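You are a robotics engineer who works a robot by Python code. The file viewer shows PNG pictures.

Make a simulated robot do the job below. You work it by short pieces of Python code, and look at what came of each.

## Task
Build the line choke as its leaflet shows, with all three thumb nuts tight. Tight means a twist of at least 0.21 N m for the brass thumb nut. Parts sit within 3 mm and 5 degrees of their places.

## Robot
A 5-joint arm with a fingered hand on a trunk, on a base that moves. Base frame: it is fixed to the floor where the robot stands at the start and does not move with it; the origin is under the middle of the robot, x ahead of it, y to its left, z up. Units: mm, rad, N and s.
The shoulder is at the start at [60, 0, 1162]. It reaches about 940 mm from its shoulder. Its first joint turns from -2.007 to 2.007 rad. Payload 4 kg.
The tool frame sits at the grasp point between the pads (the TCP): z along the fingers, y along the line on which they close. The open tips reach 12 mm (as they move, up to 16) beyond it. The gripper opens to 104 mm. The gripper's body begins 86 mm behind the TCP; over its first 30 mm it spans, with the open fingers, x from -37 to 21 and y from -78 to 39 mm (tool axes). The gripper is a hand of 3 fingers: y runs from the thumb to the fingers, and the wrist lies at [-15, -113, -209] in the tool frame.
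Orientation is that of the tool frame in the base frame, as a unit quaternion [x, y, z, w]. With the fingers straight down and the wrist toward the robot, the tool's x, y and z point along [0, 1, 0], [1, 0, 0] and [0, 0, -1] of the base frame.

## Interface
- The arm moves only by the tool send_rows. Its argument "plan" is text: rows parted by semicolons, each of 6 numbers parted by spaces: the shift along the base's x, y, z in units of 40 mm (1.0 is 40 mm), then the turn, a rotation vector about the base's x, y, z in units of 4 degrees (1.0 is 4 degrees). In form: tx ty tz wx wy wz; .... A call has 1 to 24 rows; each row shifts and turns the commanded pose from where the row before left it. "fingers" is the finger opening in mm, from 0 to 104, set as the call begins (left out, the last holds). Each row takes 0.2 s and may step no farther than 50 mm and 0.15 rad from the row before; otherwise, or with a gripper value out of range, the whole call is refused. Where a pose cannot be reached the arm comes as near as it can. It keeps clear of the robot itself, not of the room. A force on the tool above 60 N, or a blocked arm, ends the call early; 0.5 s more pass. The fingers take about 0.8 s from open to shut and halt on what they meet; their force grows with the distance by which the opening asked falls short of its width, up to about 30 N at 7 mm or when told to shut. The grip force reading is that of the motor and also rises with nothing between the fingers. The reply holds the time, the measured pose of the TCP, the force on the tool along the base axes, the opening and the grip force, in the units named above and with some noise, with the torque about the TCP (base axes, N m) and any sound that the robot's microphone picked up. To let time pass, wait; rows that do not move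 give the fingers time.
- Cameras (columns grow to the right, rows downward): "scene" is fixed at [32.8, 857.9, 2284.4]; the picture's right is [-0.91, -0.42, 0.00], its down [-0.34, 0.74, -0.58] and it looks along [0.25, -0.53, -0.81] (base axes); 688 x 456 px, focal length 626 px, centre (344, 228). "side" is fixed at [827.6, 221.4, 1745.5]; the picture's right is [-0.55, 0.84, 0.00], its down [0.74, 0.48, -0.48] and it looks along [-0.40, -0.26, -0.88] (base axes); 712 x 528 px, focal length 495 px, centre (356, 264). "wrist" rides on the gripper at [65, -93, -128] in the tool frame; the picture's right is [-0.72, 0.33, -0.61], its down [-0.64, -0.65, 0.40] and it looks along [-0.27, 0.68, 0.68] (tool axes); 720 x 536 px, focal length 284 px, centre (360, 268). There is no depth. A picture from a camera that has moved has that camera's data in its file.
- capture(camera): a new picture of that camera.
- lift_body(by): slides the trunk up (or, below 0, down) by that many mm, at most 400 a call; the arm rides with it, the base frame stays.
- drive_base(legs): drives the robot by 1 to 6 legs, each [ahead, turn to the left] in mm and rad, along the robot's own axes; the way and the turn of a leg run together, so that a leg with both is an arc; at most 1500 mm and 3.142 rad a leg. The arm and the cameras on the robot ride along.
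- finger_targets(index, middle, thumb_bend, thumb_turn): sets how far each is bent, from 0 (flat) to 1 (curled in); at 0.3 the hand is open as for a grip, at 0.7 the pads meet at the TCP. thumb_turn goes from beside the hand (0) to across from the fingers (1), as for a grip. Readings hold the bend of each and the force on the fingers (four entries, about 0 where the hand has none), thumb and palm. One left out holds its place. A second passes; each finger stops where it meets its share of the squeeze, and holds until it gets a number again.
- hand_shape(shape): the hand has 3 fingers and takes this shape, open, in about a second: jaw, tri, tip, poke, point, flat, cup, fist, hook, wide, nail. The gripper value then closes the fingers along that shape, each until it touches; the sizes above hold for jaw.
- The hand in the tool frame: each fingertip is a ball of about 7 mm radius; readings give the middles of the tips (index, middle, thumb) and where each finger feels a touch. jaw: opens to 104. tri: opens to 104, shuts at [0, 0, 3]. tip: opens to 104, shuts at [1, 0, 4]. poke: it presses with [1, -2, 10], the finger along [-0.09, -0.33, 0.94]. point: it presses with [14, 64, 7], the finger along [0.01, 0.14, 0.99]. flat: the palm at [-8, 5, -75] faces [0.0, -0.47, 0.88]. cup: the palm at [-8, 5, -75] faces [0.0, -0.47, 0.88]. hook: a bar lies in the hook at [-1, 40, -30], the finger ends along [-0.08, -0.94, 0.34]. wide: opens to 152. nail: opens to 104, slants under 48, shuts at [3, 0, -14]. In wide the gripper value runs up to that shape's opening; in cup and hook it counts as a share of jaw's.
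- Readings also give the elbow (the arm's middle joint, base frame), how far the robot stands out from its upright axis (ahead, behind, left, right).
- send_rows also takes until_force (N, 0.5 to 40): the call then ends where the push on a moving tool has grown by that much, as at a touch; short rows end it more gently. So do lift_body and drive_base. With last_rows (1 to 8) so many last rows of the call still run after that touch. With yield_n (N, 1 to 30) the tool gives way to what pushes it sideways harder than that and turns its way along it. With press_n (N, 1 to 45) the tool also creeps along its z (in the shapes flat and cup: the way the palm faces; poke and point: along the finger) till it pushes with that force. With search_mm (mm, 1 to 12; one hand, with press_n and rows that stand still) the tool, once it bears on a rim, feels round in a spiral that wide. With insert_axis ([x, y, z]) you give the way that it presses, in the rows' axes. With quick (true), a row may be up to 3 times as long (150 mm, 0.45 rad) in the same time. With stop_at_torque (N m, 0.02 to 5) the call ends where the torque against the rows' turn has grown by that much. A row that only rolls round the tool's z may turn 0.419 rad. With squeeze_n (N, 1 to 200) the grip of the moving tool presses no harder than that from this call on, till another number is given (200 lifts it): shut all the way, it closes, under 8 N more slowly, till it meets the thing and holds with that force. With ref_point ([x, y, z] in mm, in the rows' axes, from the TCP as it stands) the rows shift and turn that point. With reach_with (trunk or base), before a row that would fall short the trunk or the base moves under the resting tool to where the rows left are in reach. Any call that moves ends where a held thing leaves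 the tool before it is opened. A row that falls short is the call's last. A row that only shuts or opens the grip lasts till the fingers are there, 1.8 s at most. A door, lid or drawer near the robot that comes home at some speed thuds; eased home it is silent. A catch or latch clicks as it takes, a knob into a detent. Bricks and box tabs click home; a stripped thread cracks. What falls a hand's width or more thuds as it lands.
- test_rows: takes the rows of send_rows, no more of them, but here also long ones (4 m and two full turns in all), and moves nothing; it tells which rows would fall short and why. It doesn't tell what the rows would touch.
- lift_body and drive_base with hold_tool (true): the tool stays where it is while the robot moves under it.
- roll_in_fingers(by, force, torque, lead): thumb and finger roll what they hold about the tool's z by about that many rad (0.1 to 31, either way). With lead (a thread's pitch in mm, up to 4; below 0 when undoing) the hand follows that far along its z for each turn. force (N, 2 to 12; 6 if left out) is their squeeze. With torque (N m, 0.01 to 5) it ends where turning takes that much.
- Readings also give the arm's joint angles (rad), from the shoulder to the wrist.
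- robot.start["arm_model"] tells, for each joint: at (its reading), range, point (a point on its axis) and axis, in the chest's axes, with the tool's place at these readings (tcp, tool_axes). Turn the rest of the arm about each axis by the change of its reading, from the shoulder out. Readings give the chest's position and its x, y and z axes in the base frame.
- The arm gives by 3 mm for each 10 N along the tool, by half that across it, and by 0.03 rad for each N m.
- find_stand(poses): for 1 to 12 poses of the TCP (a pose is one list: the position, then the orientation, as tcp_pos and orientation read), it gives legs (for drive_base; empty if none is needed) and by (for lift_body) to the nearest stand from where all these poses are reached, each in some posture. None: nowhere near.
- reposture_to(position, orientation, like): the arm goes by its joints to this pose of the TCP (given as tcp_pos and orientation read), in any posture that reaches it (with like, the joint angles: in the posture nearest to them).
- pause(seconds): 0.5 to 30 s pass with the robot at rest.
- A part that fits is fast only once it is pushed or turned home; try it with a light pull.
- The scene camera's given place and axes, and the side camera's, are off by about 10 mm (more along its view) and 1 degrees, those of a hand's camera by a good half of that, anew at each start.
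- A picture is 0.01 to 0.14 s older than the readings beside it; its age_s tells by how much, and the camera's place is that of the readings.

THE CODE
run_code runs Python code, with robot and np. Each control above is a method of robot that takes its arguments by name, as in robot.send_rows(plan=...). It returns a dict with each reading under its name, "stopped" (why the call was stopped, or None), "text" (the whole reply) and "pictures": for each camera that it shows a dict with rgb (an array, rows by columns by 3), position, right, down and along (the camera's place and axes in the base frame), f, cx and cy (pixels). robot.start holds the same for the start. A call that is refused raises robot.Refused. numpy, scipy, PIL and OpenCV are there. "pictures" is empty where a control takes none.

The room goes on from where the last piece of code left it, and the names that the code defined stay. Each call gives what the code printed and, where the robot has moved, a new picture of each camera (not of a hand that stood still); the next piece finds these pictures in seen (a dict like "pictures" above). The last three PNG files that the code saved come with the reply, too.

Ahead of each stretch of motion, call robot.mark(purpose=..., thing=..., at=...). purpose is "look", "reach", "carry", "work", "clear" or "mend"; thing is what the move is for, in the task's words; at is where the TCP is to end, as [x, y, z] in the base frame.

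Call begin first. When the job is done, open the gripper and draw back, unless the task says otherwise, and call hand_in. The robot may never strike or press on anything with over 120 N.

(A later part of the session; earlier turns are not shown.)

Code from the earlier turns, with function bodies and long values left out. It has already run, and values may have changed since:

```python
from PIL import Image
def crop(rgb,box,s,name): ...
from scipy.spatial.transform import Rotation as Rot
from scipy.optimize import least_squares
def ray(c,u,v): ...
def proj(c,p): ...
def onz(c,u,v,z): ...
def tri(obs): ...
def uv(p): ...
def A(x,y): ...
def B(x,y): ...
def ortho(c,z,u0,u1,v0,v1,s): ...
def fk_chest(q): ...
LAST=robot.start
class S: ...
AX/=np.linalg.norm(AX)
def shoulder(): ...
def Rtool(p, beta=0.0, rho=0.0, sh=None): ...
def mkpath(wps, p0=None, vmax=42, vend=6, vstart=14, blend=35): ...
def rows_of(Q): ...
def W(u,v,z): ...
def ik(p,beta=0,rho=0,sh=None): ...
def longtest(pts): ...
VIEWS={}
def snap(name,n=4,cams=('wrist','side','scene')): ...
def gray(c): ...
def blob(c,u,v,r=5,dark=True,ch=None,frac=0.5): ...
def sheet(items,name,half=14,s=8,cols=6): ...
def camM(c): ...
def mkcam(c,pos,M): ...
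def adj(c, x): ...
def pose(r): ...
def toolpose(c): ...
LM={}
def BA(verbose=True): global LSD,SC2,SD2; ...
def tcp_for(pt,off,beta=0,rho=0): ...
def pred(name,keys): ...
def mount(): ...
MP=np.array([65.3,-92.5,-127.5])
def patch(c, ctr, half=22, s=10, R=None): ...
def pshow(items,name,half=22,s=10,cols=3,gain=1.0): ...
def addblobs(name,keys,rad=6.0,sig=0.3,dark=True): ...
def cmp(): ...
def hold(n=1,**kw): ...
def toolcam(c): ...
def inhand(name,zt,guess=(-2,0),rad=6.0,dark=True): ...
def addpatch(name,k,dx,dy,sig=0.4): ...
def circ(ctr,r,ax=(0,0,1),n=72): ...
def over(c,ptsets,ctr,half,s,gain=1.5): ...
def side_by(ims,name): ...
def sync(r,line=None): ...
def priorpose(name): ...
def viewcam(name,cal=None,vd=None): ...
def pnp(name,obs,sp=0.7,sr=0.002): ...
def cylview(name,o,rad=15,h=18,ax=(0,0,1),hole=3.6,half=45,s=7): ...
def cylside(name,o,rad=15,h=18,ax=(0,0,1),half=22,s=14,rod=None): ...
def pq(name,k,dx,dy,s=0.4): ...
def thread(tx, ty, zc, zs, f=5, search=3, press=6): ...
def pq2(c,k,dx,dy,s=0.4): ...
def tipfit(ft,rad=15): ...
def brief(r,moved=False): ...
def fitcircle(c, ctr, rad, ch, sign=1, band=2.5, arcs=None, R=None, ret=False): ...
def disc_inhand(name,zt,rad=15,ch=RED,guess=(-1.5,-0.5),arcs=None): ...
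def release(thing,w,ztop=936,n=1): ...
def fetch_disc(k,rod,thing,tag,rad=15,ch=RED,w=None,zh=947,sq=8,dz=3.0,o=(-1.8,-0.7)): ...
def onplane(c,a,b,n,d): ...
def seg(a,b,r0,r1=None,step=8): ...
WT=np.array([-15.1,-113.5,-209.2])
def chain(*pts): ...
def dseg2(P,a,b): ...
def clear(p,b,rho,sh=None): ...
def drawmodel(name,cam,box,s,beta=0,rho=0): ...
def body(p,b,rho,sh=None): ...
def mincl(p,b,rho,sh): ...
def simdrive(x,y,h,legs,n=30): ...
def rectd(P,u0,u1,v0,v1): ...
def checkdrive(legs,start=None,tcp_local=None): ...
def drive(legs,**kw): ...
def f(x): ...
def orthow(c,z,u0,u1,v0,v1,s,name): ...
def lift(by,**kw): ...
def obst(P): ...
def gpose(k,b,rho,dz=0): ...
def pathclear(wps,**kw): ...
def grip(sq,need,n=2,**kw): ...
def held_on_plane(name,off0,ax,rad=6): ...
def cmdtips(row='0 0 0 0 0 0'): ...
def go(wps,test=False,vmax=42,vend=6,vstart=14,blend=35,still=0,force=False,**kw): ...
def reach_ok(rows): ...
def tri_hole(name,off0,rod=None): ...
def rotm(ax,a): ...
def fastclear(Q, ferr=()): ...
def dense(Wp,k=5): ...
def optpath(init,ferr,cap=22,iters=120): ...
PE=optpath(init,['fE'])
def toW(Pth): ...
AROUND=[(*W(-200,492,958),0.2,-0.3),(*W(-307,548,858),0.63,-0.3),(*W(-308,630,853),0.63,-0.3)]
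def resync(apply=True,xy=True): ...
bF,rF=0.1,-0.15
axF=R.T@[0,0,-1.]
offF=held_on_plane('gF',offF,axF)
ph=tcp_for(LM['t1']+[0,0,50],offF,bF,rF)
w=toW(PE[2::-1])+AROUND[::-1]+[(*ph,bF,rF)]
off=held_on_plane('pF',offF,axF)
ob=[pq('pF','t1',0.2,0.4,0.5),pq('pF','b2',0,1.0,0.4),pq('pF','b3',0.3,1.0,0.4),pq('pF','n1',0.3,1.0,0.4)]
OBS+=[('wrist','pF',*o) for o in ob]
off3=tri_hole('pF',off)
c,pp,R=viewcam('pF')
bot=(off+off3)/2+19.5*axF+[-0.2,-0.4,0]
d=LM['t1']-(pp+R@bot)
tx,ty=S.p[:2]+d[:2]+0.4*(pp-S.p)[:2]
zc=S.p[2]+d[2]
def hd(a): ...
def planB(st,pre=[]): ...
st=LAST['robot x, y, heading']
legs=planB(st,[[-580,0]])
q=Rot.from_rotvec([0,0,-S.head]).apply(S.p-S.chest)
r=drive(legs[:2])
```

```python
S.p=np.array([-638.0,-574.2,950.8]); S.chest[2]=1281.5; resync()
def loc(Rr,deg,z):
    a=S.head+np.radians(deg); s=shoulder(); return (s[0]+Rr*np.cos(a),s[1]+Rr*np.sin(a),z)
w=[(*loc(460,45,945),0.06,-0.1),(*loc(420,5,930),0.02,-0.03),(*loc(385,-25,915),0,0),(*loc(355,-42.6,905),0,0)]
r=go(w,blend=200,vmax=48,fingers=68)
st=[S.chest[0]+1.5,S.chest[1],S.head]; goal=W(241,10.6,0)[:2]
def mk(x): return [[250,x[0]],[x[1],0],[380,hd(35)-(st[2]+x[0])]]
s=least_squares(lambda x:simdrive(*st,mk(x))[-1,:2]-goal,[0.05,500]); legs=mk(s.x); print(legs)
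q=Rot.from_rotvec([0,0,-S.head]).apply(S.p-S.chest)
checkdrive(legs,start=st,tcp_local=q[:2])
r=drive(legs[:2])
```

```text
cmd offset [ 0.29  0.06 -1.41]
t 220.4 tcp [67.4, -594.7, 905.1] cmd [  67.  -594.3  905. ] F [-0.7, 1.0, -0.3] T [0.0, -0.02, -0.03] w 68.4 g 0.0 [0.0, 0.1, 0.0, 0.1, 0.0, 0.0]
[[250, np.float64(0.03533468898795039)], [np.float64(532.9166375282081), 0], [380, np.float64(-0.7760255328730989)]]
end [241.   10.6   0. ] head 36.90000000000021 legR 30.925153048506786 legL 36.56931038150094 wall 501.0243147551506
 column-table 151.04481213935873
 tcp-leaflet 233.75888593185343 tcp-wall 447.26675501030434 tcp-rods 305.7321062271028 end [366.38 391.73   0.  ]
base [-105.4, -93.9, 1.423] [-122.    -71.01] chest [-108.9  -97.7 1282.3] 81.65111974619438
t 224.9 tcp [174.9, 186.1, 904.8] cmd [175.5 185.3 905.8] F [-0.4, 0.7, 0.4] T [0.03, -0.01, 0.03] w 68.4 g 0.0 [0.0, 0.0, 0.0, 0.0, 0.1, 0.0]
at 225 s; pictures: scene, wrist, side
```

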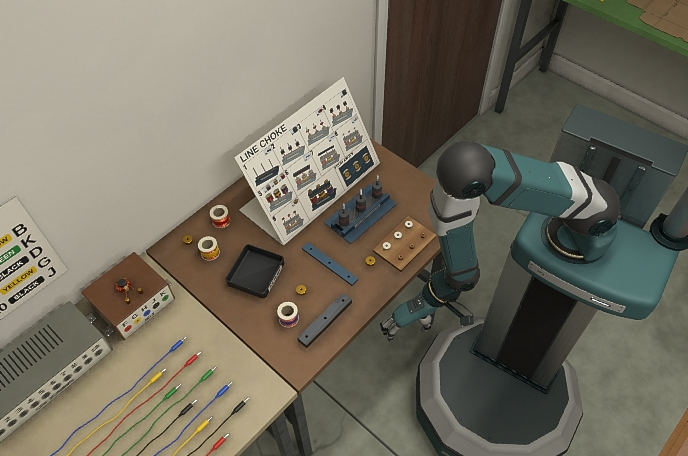

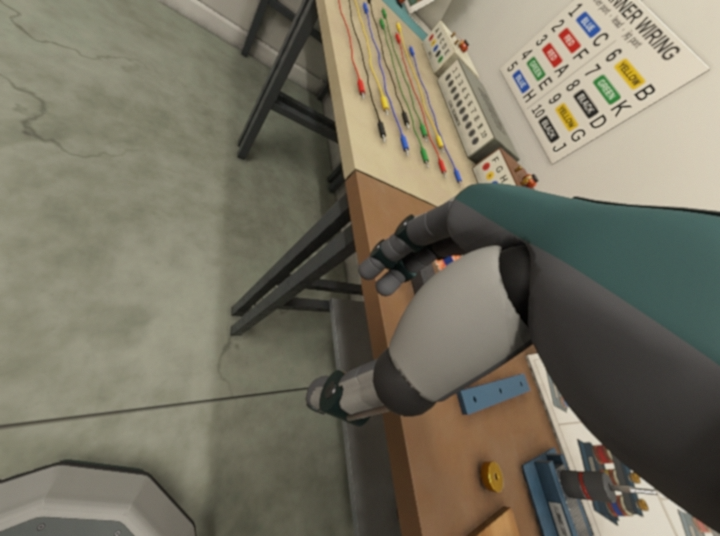

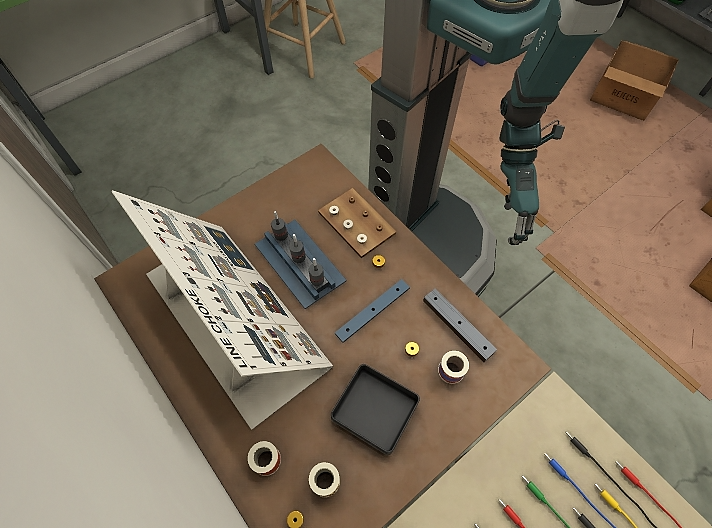

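```python
v=snap('c2',n=2,cams=('wrist',)); c=viewcam('c2')[0]; print([uv(onz(c,a,b,0)).round().tolist() for a,b in [(230,334),(240,335),(231,315)]])
st=[S.chest[0],S.chest[1],S.head]
def shend(legs,st):
    e=simdrive(*st,legs)[-1]; return uv([e[0]+60*np.cos(e[2]),e[1]+60*np.sin(e[2]),0])[:2]
s=least_squares(lambda x:shend([x],st)-[290,45],[380,-0.77]); legs=[list(s.x)]; print(legs)
checkdrive(legs,start=st,tcp_local=q[:2])
r=drive(legs); print(uv(shoulder()))
v=snap('b0'); c,pp,R=viewcam('b0')
pshow([(c,LM['cp'],[16,26],'cp'),(SD2,LM['cp'],[16,26],'cp'),(SD2,LM['cy'],[16,26],'cy'),(SD2,LM['cr'],[16,26],'cr')],'a.png',half=34,s=6,cols=4)
```

```text
[[445.0, 295.0, 0.0], [442.0, 328.0, 0.0], [512.0, 296.0, 0.0]]
[[np.float64(386.99099064307586), np.float64(-0.7867419045470879)]]
end [241.05  10.31   0.  ] head 36.574129049561925 legR 72.91499207987829 legL 36.77949905765445 wall 542.6935647240921
 column-table 151.91741767939808
 tcp-leaflet 232.0658123444751 tcp-wall 446.85338567417017 tcp-rods 320.9536120684826 end [364.26 392.15   0.  ]
base [88.1, 235.4, 0.649] [251.12  10.61] chest [  88.4  238.  1282.3] 37.17699394127167
t 227.9 tcp [488.8, 241.8, 904.3] cmd [489.6 240.7 905.8] F [-0.1, -0.3, -0.8] T [0.02, -0.03, 0.01] w 68.4 g 0.0 [0.0, 0.1, 0.1, 0.0, 0.0, 0.0]
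[ 303.     44.26 1282.3 ]
at 228 s; pictures: scene, wrist, side, a.png
```

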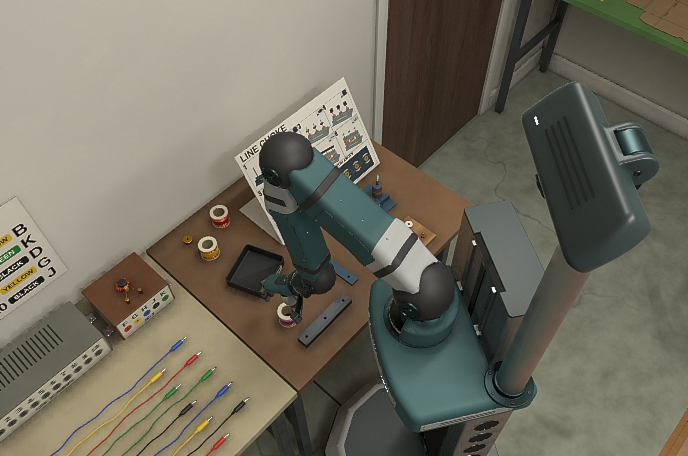

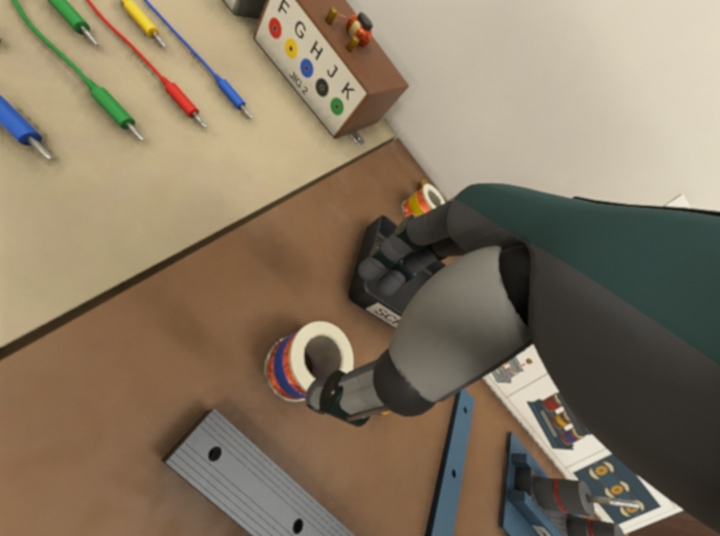

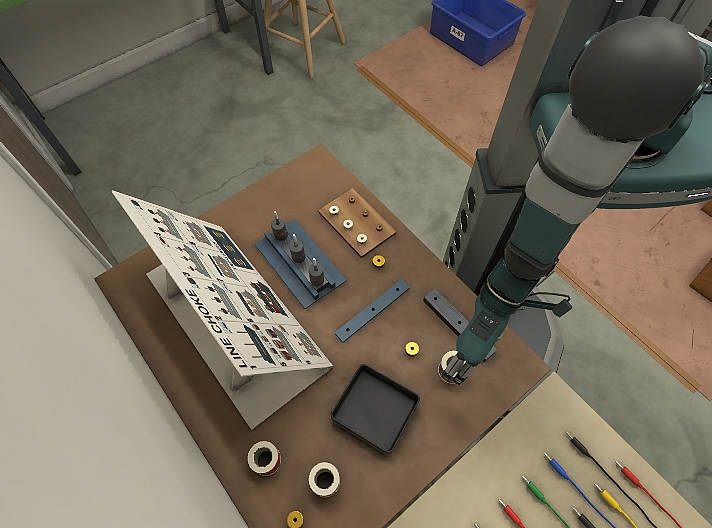

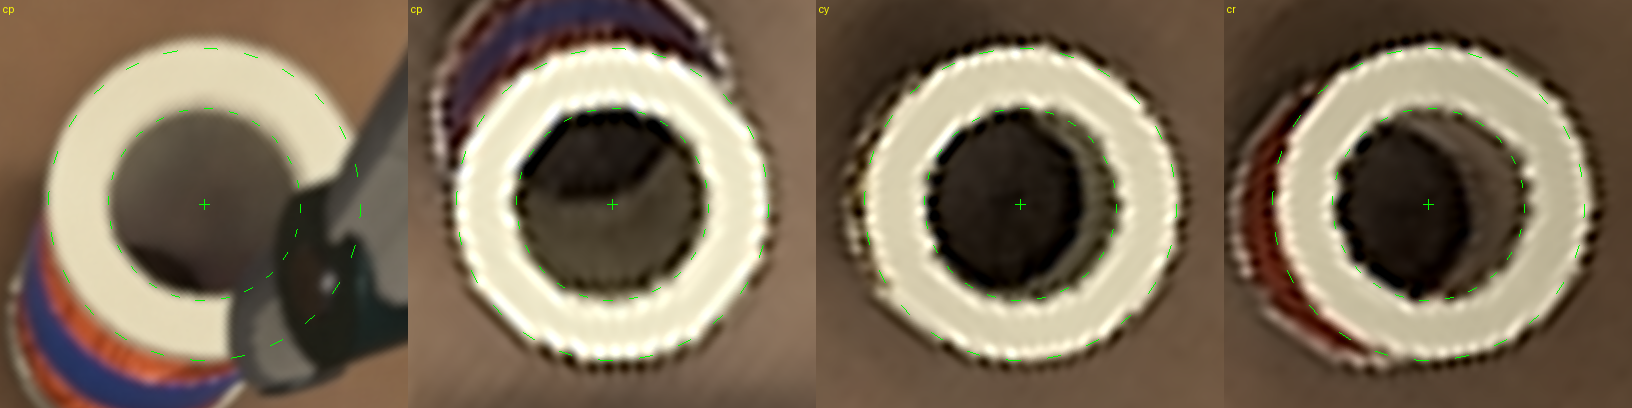

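```python
for k in ['wrist','side','scene']:
    c=robot.capture(camera=k)['pictures'][k]
    Image.fromarray(np.asarray(c['rgb']).astype(np.uint8)).resize((int(c['rgb'].shape[1]*1.6),int(c['rgb'].shape[0]*1.6)),Image.LANCZOS).save(f'/tmp/now_{k}.png')
print(AX,WT,MP)
```

```text
[0.  0.6 0.8] [ -15.1 -113.5 -209.2] [  65.3  -92.5 -127.5]
at 228 s; pictures: now_wrist.png, now_side.png, now_scene.png
```

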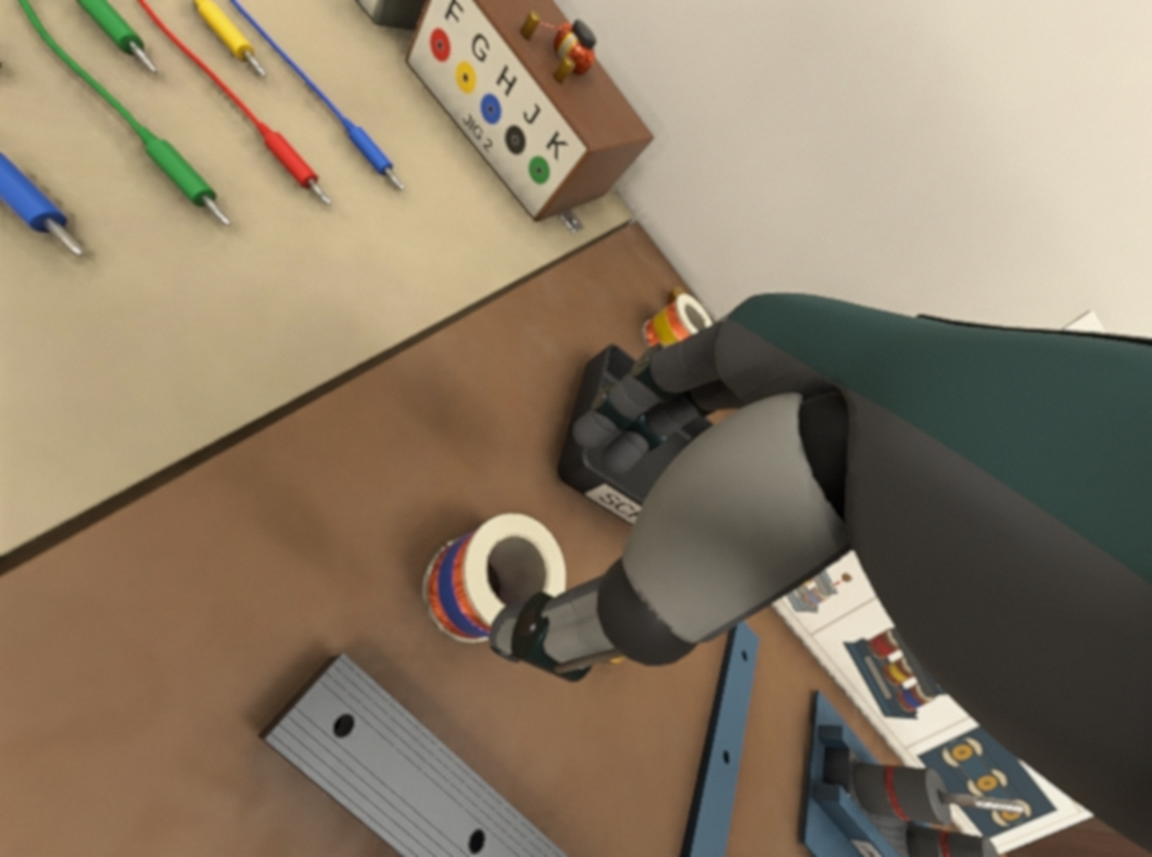

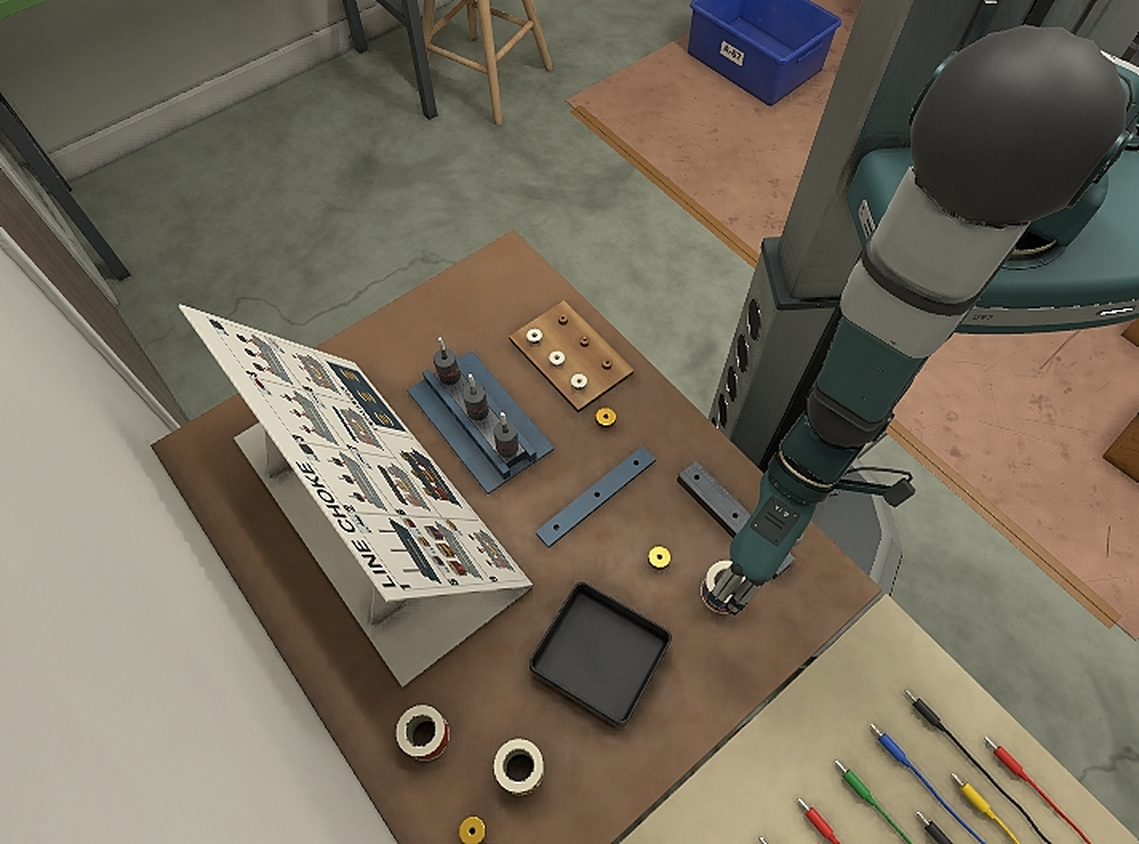

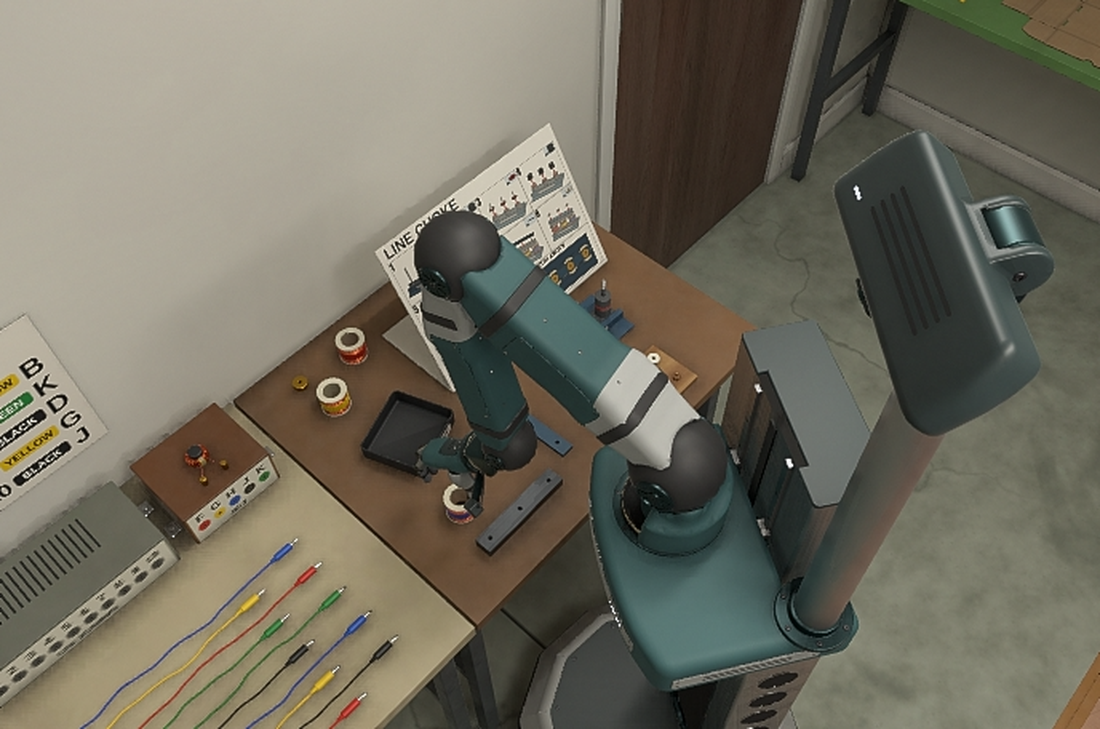

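```python
d=resync(apply=False); print(S.p,LAST['tcp_pos'],LAST['width'],LAST['fingertips'])
c,pp,R=viewcam('b0'); print(pp)
q,rr,e=fitcircle(c,LM['cp'],26,(0.3,0.4,0.6)); print(q-LM['cp'],rr,e,uv(q))
q2,rr2,e2=fitcircle(c,LM['cp'],16.2,(0.3,0.4,0.6),sign=-1); print(q2-LM['cp'],rr2,e2)
pshow([(c,LM['cp'],[16,26],'wrist'),(SD2,LM['cp'],[16,26],'side0'),(SC2,LM['cp'],[16,26],'scene0')],'/tmp/a.png',half=36,s=6)
```

```text
cmd offset [-0.95  0.85 -1.23]
[489.62 240.71 905.8 ] [488.8, 241.8, 904.3] 68.4 [[5.6, 41.2, 4.0], [-10.4, 41.6, 4.1], [0.0, -42.1, 2.6]]
[489.14 241.3  904.61]
[ 0.52 -0.58  0.  ] 26.524109266375913 0.0857217871032212 [365.45 393.44 844.78]
[0.27 0.02 0.  ] 15.59736606273971 0.10386242021120395
at 228 s; pictures: scene, wrist, side, a.png
```

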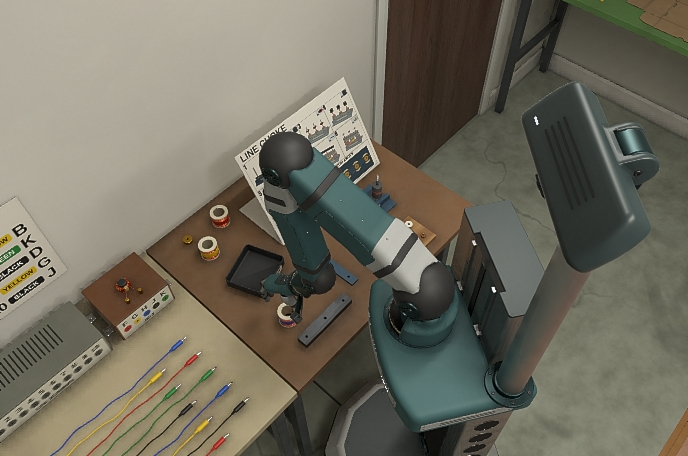

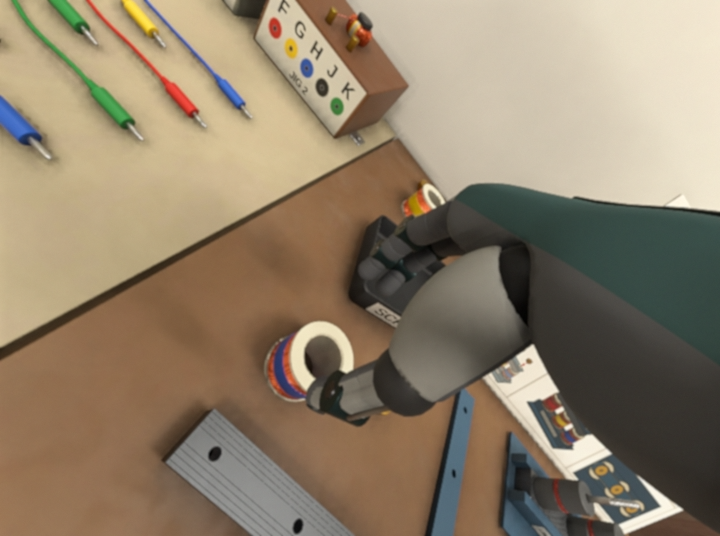

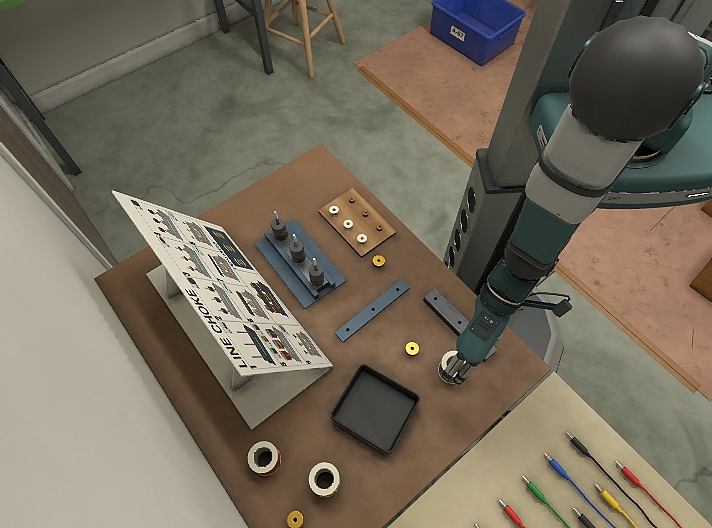

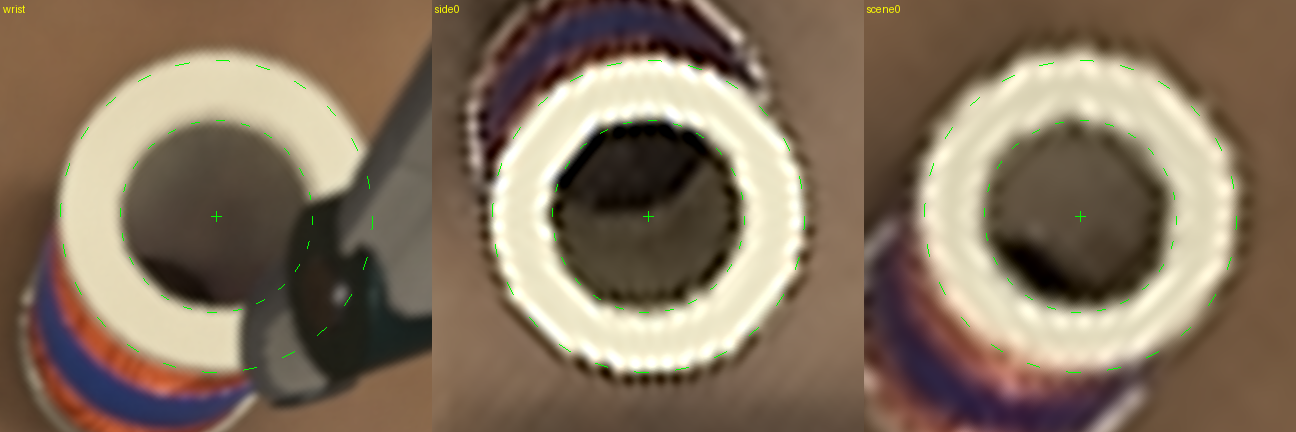

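```python
S.p=S.p+d; S.nz=9
tgt=(q+q2+LM['cp'])/3; p=tcp_for(tgt,[-1.8,-0.7,0]); print(p,S.p,LM['cp'])
robot.mark(purpose='reach',thing='blue coil',at=[p[0],p[1],832.5])
r=go([(p[0],p[1],868),(p[0],p[1],832.5)],blend=20,vmax=25,vstart=10,vend=4)
r=grip(15,12,n=3)
v=snap('gb',cams=('wrist','side'))
print(r['text'])
```

```text
[488.25 227.18 844.78] [488.67 241.55 904.57] [486.98 225.72 844.78]
t 229.2 tcp [487.6, 228.5, 831.7] cmd [488.3 227.2 832.5] F [0.4, 0.2, -0.3] T [-0.01, 0.0, 0.01] w 68.4 g 0.1 [0.0, 0.0, 0.1, 0.0, 0.0, 0.0]
t 230.9 tcp [487.5, 228.4, 831.7] cmd [488.3 227.2 832.5] F [0.2, -0.8, 0.2] T [0.0, 0.05, -0.02] w 43.0 g 14.9 [9.5, 5.3, 0.0, 0.0, 14.9, 0.0]
   > mean force: [0.19, -0.06, 0.01]
   > touch: [[6.1, 24.1, 4.2], [-9.2, 23.9, 3.3], [0.5, -26.0, 3.2]]
[[6.1, 28.2, 3.6], [-11.5, 26.6, 3.6], [0.1, -30.4, 2.4]]
time_s: 230.9
tcp_pos: [487.5, 228.4, 831.7]
orientation: [0.766, 0.643, -0.003, 0.0]
ft_force: [0.2, -0.8, 0.2]
mean force: [0.19, -0.06, 0.01]
ft_torque: [0.0, 0.05, -0.02]
width: 43.0
gripper_force: 14.9
shape: jaw
bend: [0.54, 0.54, 0.53, 1.0]
finger forces: [9.5, 5.3, 0.0, 0.0, 14.9, 0.0]
fingertips: [[6.1, 28.2, 3.6], [-11.5, 26.6, 3.6], [0.1, -30.4, 2.4]]
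touch: [[6.1, 24.1, 4.2], [-9.2, 23.9, 3.3], [0.5, -26.0, 3.2]]
joint angles: [0.826, 1.147, 0.0, 2.339, 0.0, -0.984, -0.005]
elbow: [454.1, 215.1, 1390.6]
joints allow a turn about the tool's z of: [0.0, 0.0]
trunk travel left (down, up): [-795.0, 195.0]
robot x, y, heading: [88.1, 235.4, 0.649]
stands out: [358.0, 286.0, 326.0, 326.0]
chest position: [88.7, 238.0, 1282.3]
chest axes: [[0.7968, 0.6042, -0.0001], [-0.6042, 0.7968, 0.0001], [0.0001, 0.0, 1.0]]
at 231 s; pictures: scene, wrist, side
```

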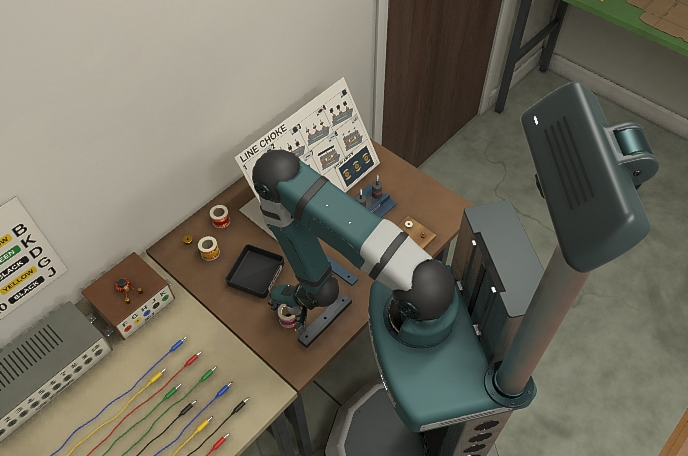

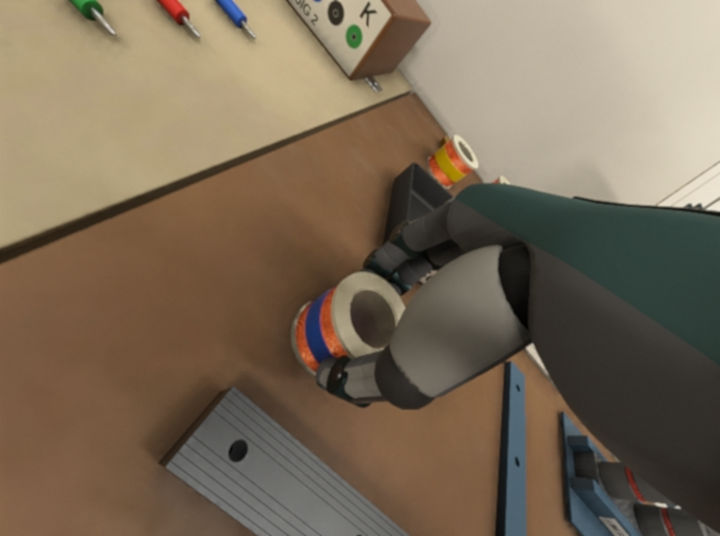

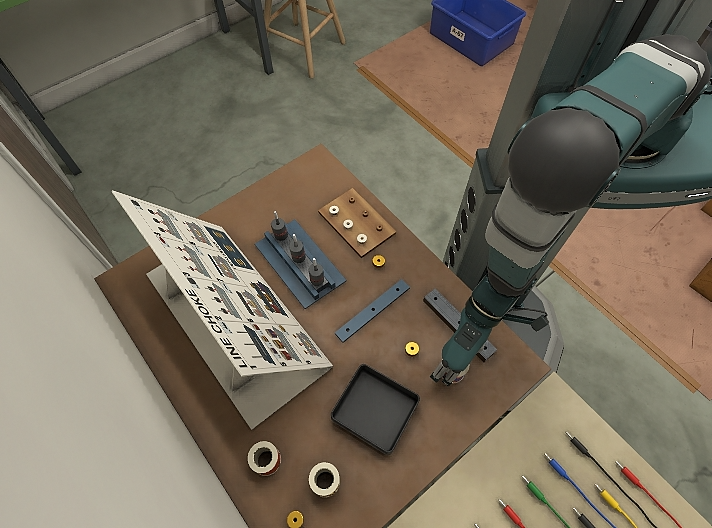

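```python
WH=(0.3,0.4,0.6)
def coil_inhand(name,zt=-12.6,show=None):
    tc=toolcam(VIEWS[name]['wrist'])
    q,rr,e=fitcircle(tc,[-1.8,-0.7,zt],26.5,WH,R=np.eye(3)); q2,rr2,e2=fitcircle(tc,[-1.8,-0.7,zt],15.7,WH,sign=-1,R=np.eye(3))
    print('flange',q,rr,e,'bore',q2,rr2,e2); return q,q2
q,q2=coil_inhand('gb')
def coilview(name,o,ax=(0,0,1),half=62,s=6):
    tc=toolcam(VIEWS[name]['wrist']); o=np.array(o,float); ax=np.array(ax,float); ax/=np.linalg.norm(ax)
    return over(tc,[circ(o,26.5,ax),circ(o+43*ax,26.5,ax),circ(o,15.8,ax)],o+[0,0,18],half,s)
coilview('gb',(q+q2)/2).save('/tmp/a.png')
p=tcp_for(LM['t1'],[-1.8,-0.7,0]); a=S.p.copy(); print(uv(p),uv(a))
zh=975
wp=[(a[0],a[1],870),tuple(W(300,450,930)),tuple(W(100,470,zh)),(p[0],p[1],zh)]
pathclear(wp,blend=50); go(wp,test=True,blend=50,vstart=5,vend=3)
```

```text
flange [ -1.76   0.21 -12.6 ] 26.59995574143269 0.2225962120552918 bore [ -1.    -0.86 -12.6 ] 15.73532532397135 0.07270723362061826
[-89.   483.21 915.93] [367.63 393.51 832.5 ]
min ((127.6, 'fing-leaf'), [-89.0, 483.0, 975.0], 485) D 315 485
17 rows ok
at 231 s; pictures: scene, wrist, side, a.png
```

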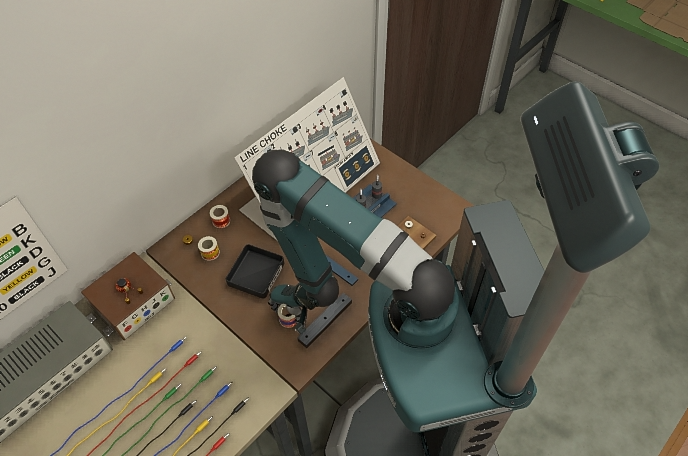

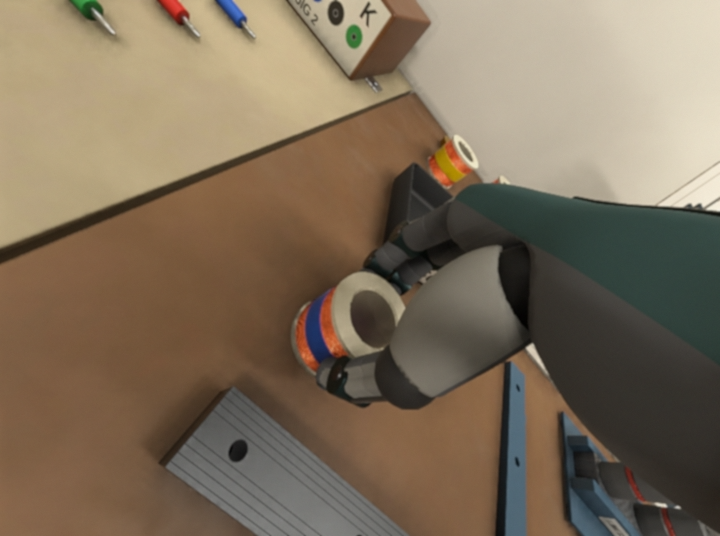

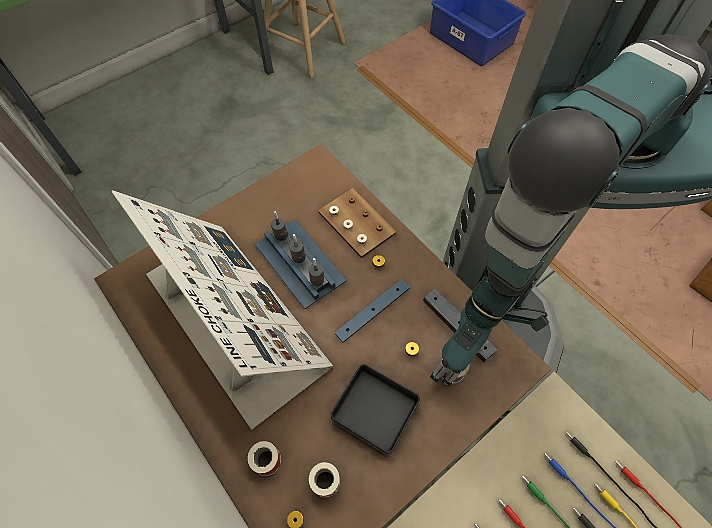

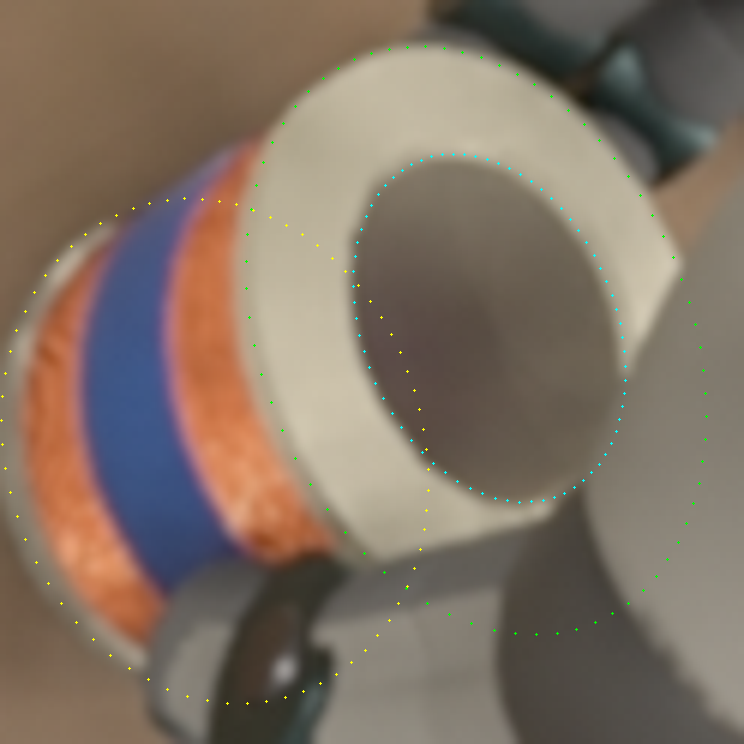

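```python
o=np.array([-1.2,-0.6,0]); p=tcp_for(LM['t1'],o); a=S.p.copy(); zh=970
robot.mark(purpose='carry',thing='blue coil onto the right rod',at=[p[0],p[1],857])
wp=[(a[0],a[1],868),tuple(W(300,450,930)),tuple(W(130,468,zh)),(p[0],p[1],zh),(p[0],p[1],904.5)]
Q=mkpath(wp,vmax=42,vend=3,vstart=5,blend=22)
for q in Q: print(uv(q[:3]).round(1))
```

```text
[367.6 393.5 837.4]
[367.3 393.8 856. ]
[353.2 405.6 881.3]
[327.3 427.2 905. ]
[299.4 447.2 927.4]
[260.8 454.1 939.2]
[220.9 458.4 948.6]
[181.  462.6 958. ]
[141.1 466.8 967.1]
[100.2 470.  970. ]
[ 59.1 472.8 970. ]
[ 18.  475.5 970. ]
[-23.1 478.3 970. ]
[-64.2 481.  970. ]
[-89.3 482.7 948.6]
[-89.4 482.7 922.2]
[-89.4 482.7 907.4]
[-89.4 482.7 904.5]
at 231 s; pictures: none, as the robot has not moved
```

```python
wp=[(a[0],a[1],868),tuple(W(300,450,930)),tuple(W(130,468,zh)),tuple(W(-65,481,zh)),(p[0],p[1],960)]
r=go(wp,blend=35,vstart=5,vend=9)
r=go([(p[0],p[1],904.5)],vmax=18,vstart=10,vend=3,still=1)
v=snap('pb',cams=('wrist','side'))
q,q2=coil_inhand('pb')
c,pp,R=viewcam('pb'); tc=toolcam(VIEWS['pb']['wrist'])
rodt=[R.T@(LM['t1']-[0,0,k]-pp) for k in range(0,46,2)]; print(rodt[0])
oo=(q+q2)/2
over(tc,[circ(oo,26.5),circ(oo+[0,0,43],26.5),circ(oo,15.8),np.vstack([circ(rodt[0],3,n=24),rodt])],oo+[0,0,18],70,6).save('/tmp/a.png')
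```

```text
t 234.6 tcp [432.4, -236.1, 958.9] cmd [ 431.1 -234.9  960. ] F [-1.1, 0.2, -2.9] T [-0.01, -0.02, 0.01] w 42.4 g 14.8 [9.5, 5.4, 0.0, 0.0, 14.6, 0.0]
   > touch: [[5.4, 23.4, 4.1], [-9.0, 23.6, 3.3], [1.1, -26.3, 2.7]]
t 235.8 tcp [431.5, -235.6, 903.3] cmd [ 431.1 -234.9  904.5] F [-0.4, -0.1, -2.3] T [-0.05, 0.01, 0.0] w 42.2 g 15.7 [9.4, 5.4, 0.0, 0.0, 14.6, 0.0]
   > touch: [[5.6, 23.9, 4.2], [-9.8, 23.2, 4.1], [0.7, -26.0, 2.5]]
flange [ -1.63  -1.62 -12.6 ] 27.61829743478149 0.282830995354594 bore [ -0.31  -1.14 -12.6 ] 15.618019975520752 0.12924536452479707
[ -0.98  -1.01 -11.58]
at 236 s; pictures: scene, wrist, side, a.png
```

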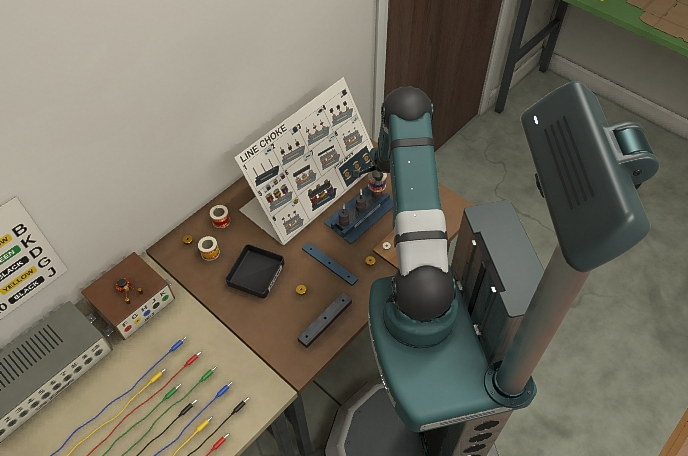

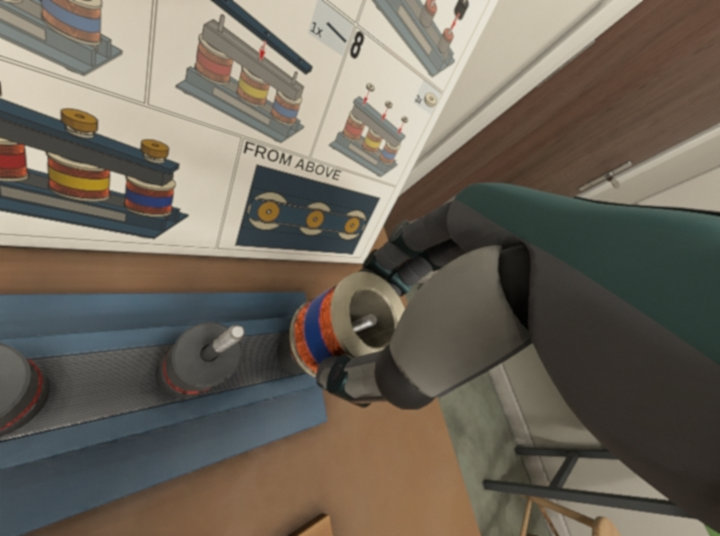

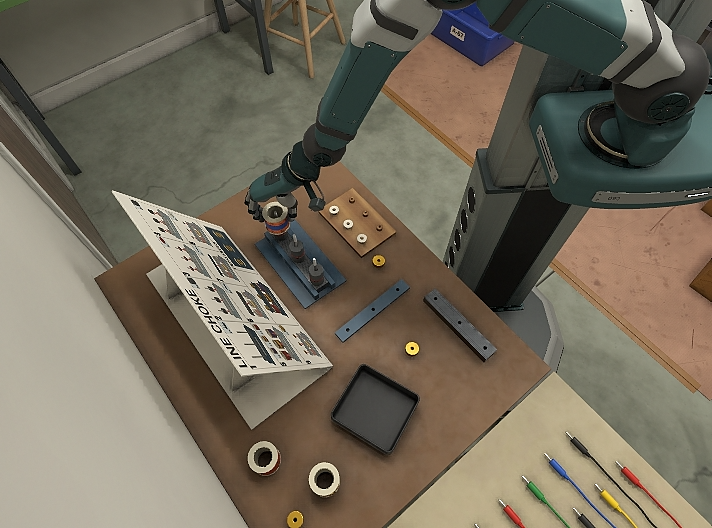

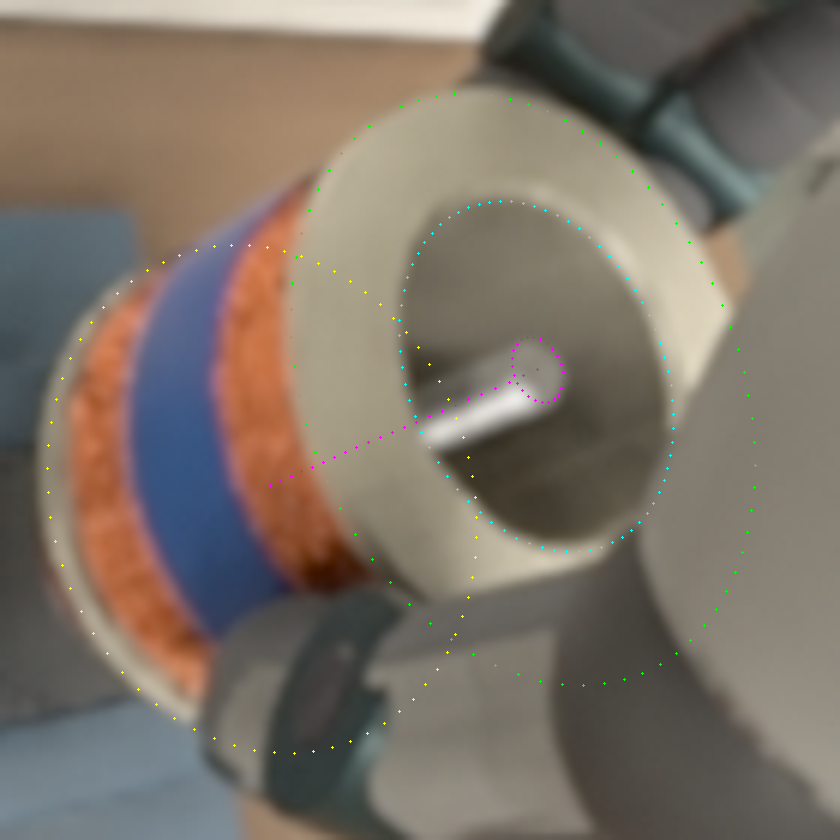

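```python
t=S.p+R@np.array([-0.5,0,0])
r=go([(t[0],t[1],902),(t[0],t[1],853)],vmax=5,vstart=2,vend=3,blend=2,until_force=5); print(r['stopped'])
```

```text
t 238.8 tcp [430.0, -236.4, 859.3] cmd [ 430.6 -235.2  859.3] F [0.6, 0.4, -1.5] T [-0.02, 0.0, 0.03] w 41.6 g 15.8 [10.2, 6.5, 0.0, 0.0, 15.1, 0.0]
   > touch: [[4.8, 24.3, 3.7], [-7.9, 22.8, 4.5], [1.1, -26.5, 3.1]]
   > stopped in row 12: the force on the tool changed by as much as was asked; the commanded pose now lies on the row's line, as far along as the tool got
stopped in row 12: the force on the tool changed by as much as was asked; the commanded pose now lies on the row's line, as far along as the tool got
at 239 s; pictures: scene, wrist, side
```

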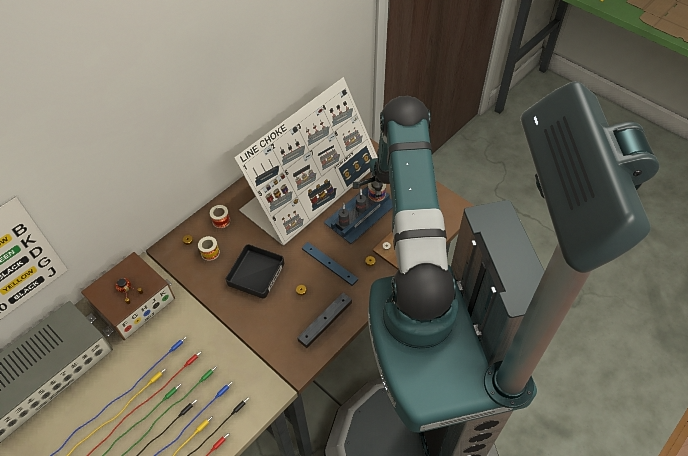

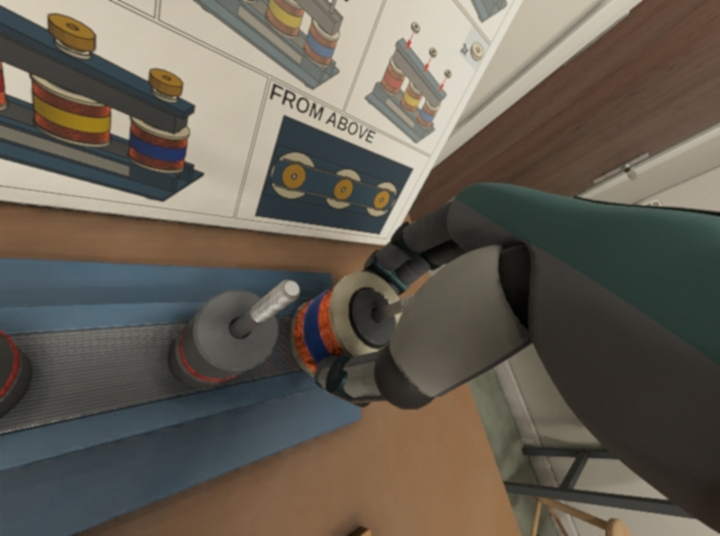

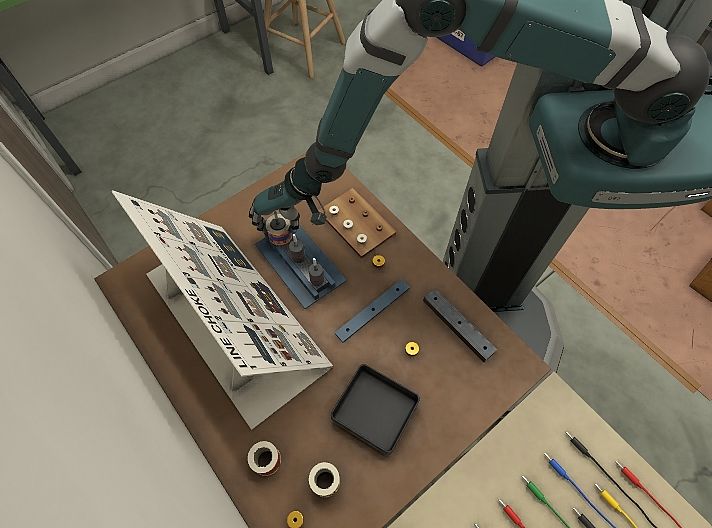

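```python
d=resync(apply=False); print(S.p)
o=np.array([-1.5,-0.7,0]); py=tcp_for(LM['cy'],o); pr=tcp_for(LM['cr'],o); a=S.p.copy()
wp=[(a[0],a[1],945),tuple(W(250,490,945)),tuple(W(362,640,905)),(py[0],py[1],885)]
pathclear(wp,blend=50); go(wp,test=True,blend=50)
for z in (832,885,930): print(z,clear((py[0],py[1],z),0,0),clear((pr[0],pr[1],z),0,0), ik((pr[0],pr[1],z))['D'])
```

```text
cmd offset [ 0.41 -0.16  0.27]
[ 430.63 -235.16  859.3 ]
min ((72.7, 'fing-leaf'), [-90.0, 482.0, 864.0], 519) D 364 585
19 rows ok
832 [(90.3, 'fing-wall'), (103.9, 'roll-leaf'), (110.9, 'palm-wall')] [(18.0, 'roll-leaf'), (29.4, 'wrist-leaf'), (30.4, 'fore-leaf')] 658.3135706423614
885 [(90.3, 'fing-wall'), (110.5, 'roll-leaf'), (110.9, 'palm-wall')] [(17.1, 'roll-leaf'), (28.9, 'palm-leaf'), (30.5, 'fing-wall')] 640.8035247186889
930 [(90.3, 'fing-wall'), (110.9, 'palm-wall'), (117.0, 'palm-leaf')] [(20.8, 'roll-leaf'), (24.3, 'palm-leaf'), (30.5, 'fing-wall')] 629.0668941312166
at 239 s; pictures: scene, wrist, side
```

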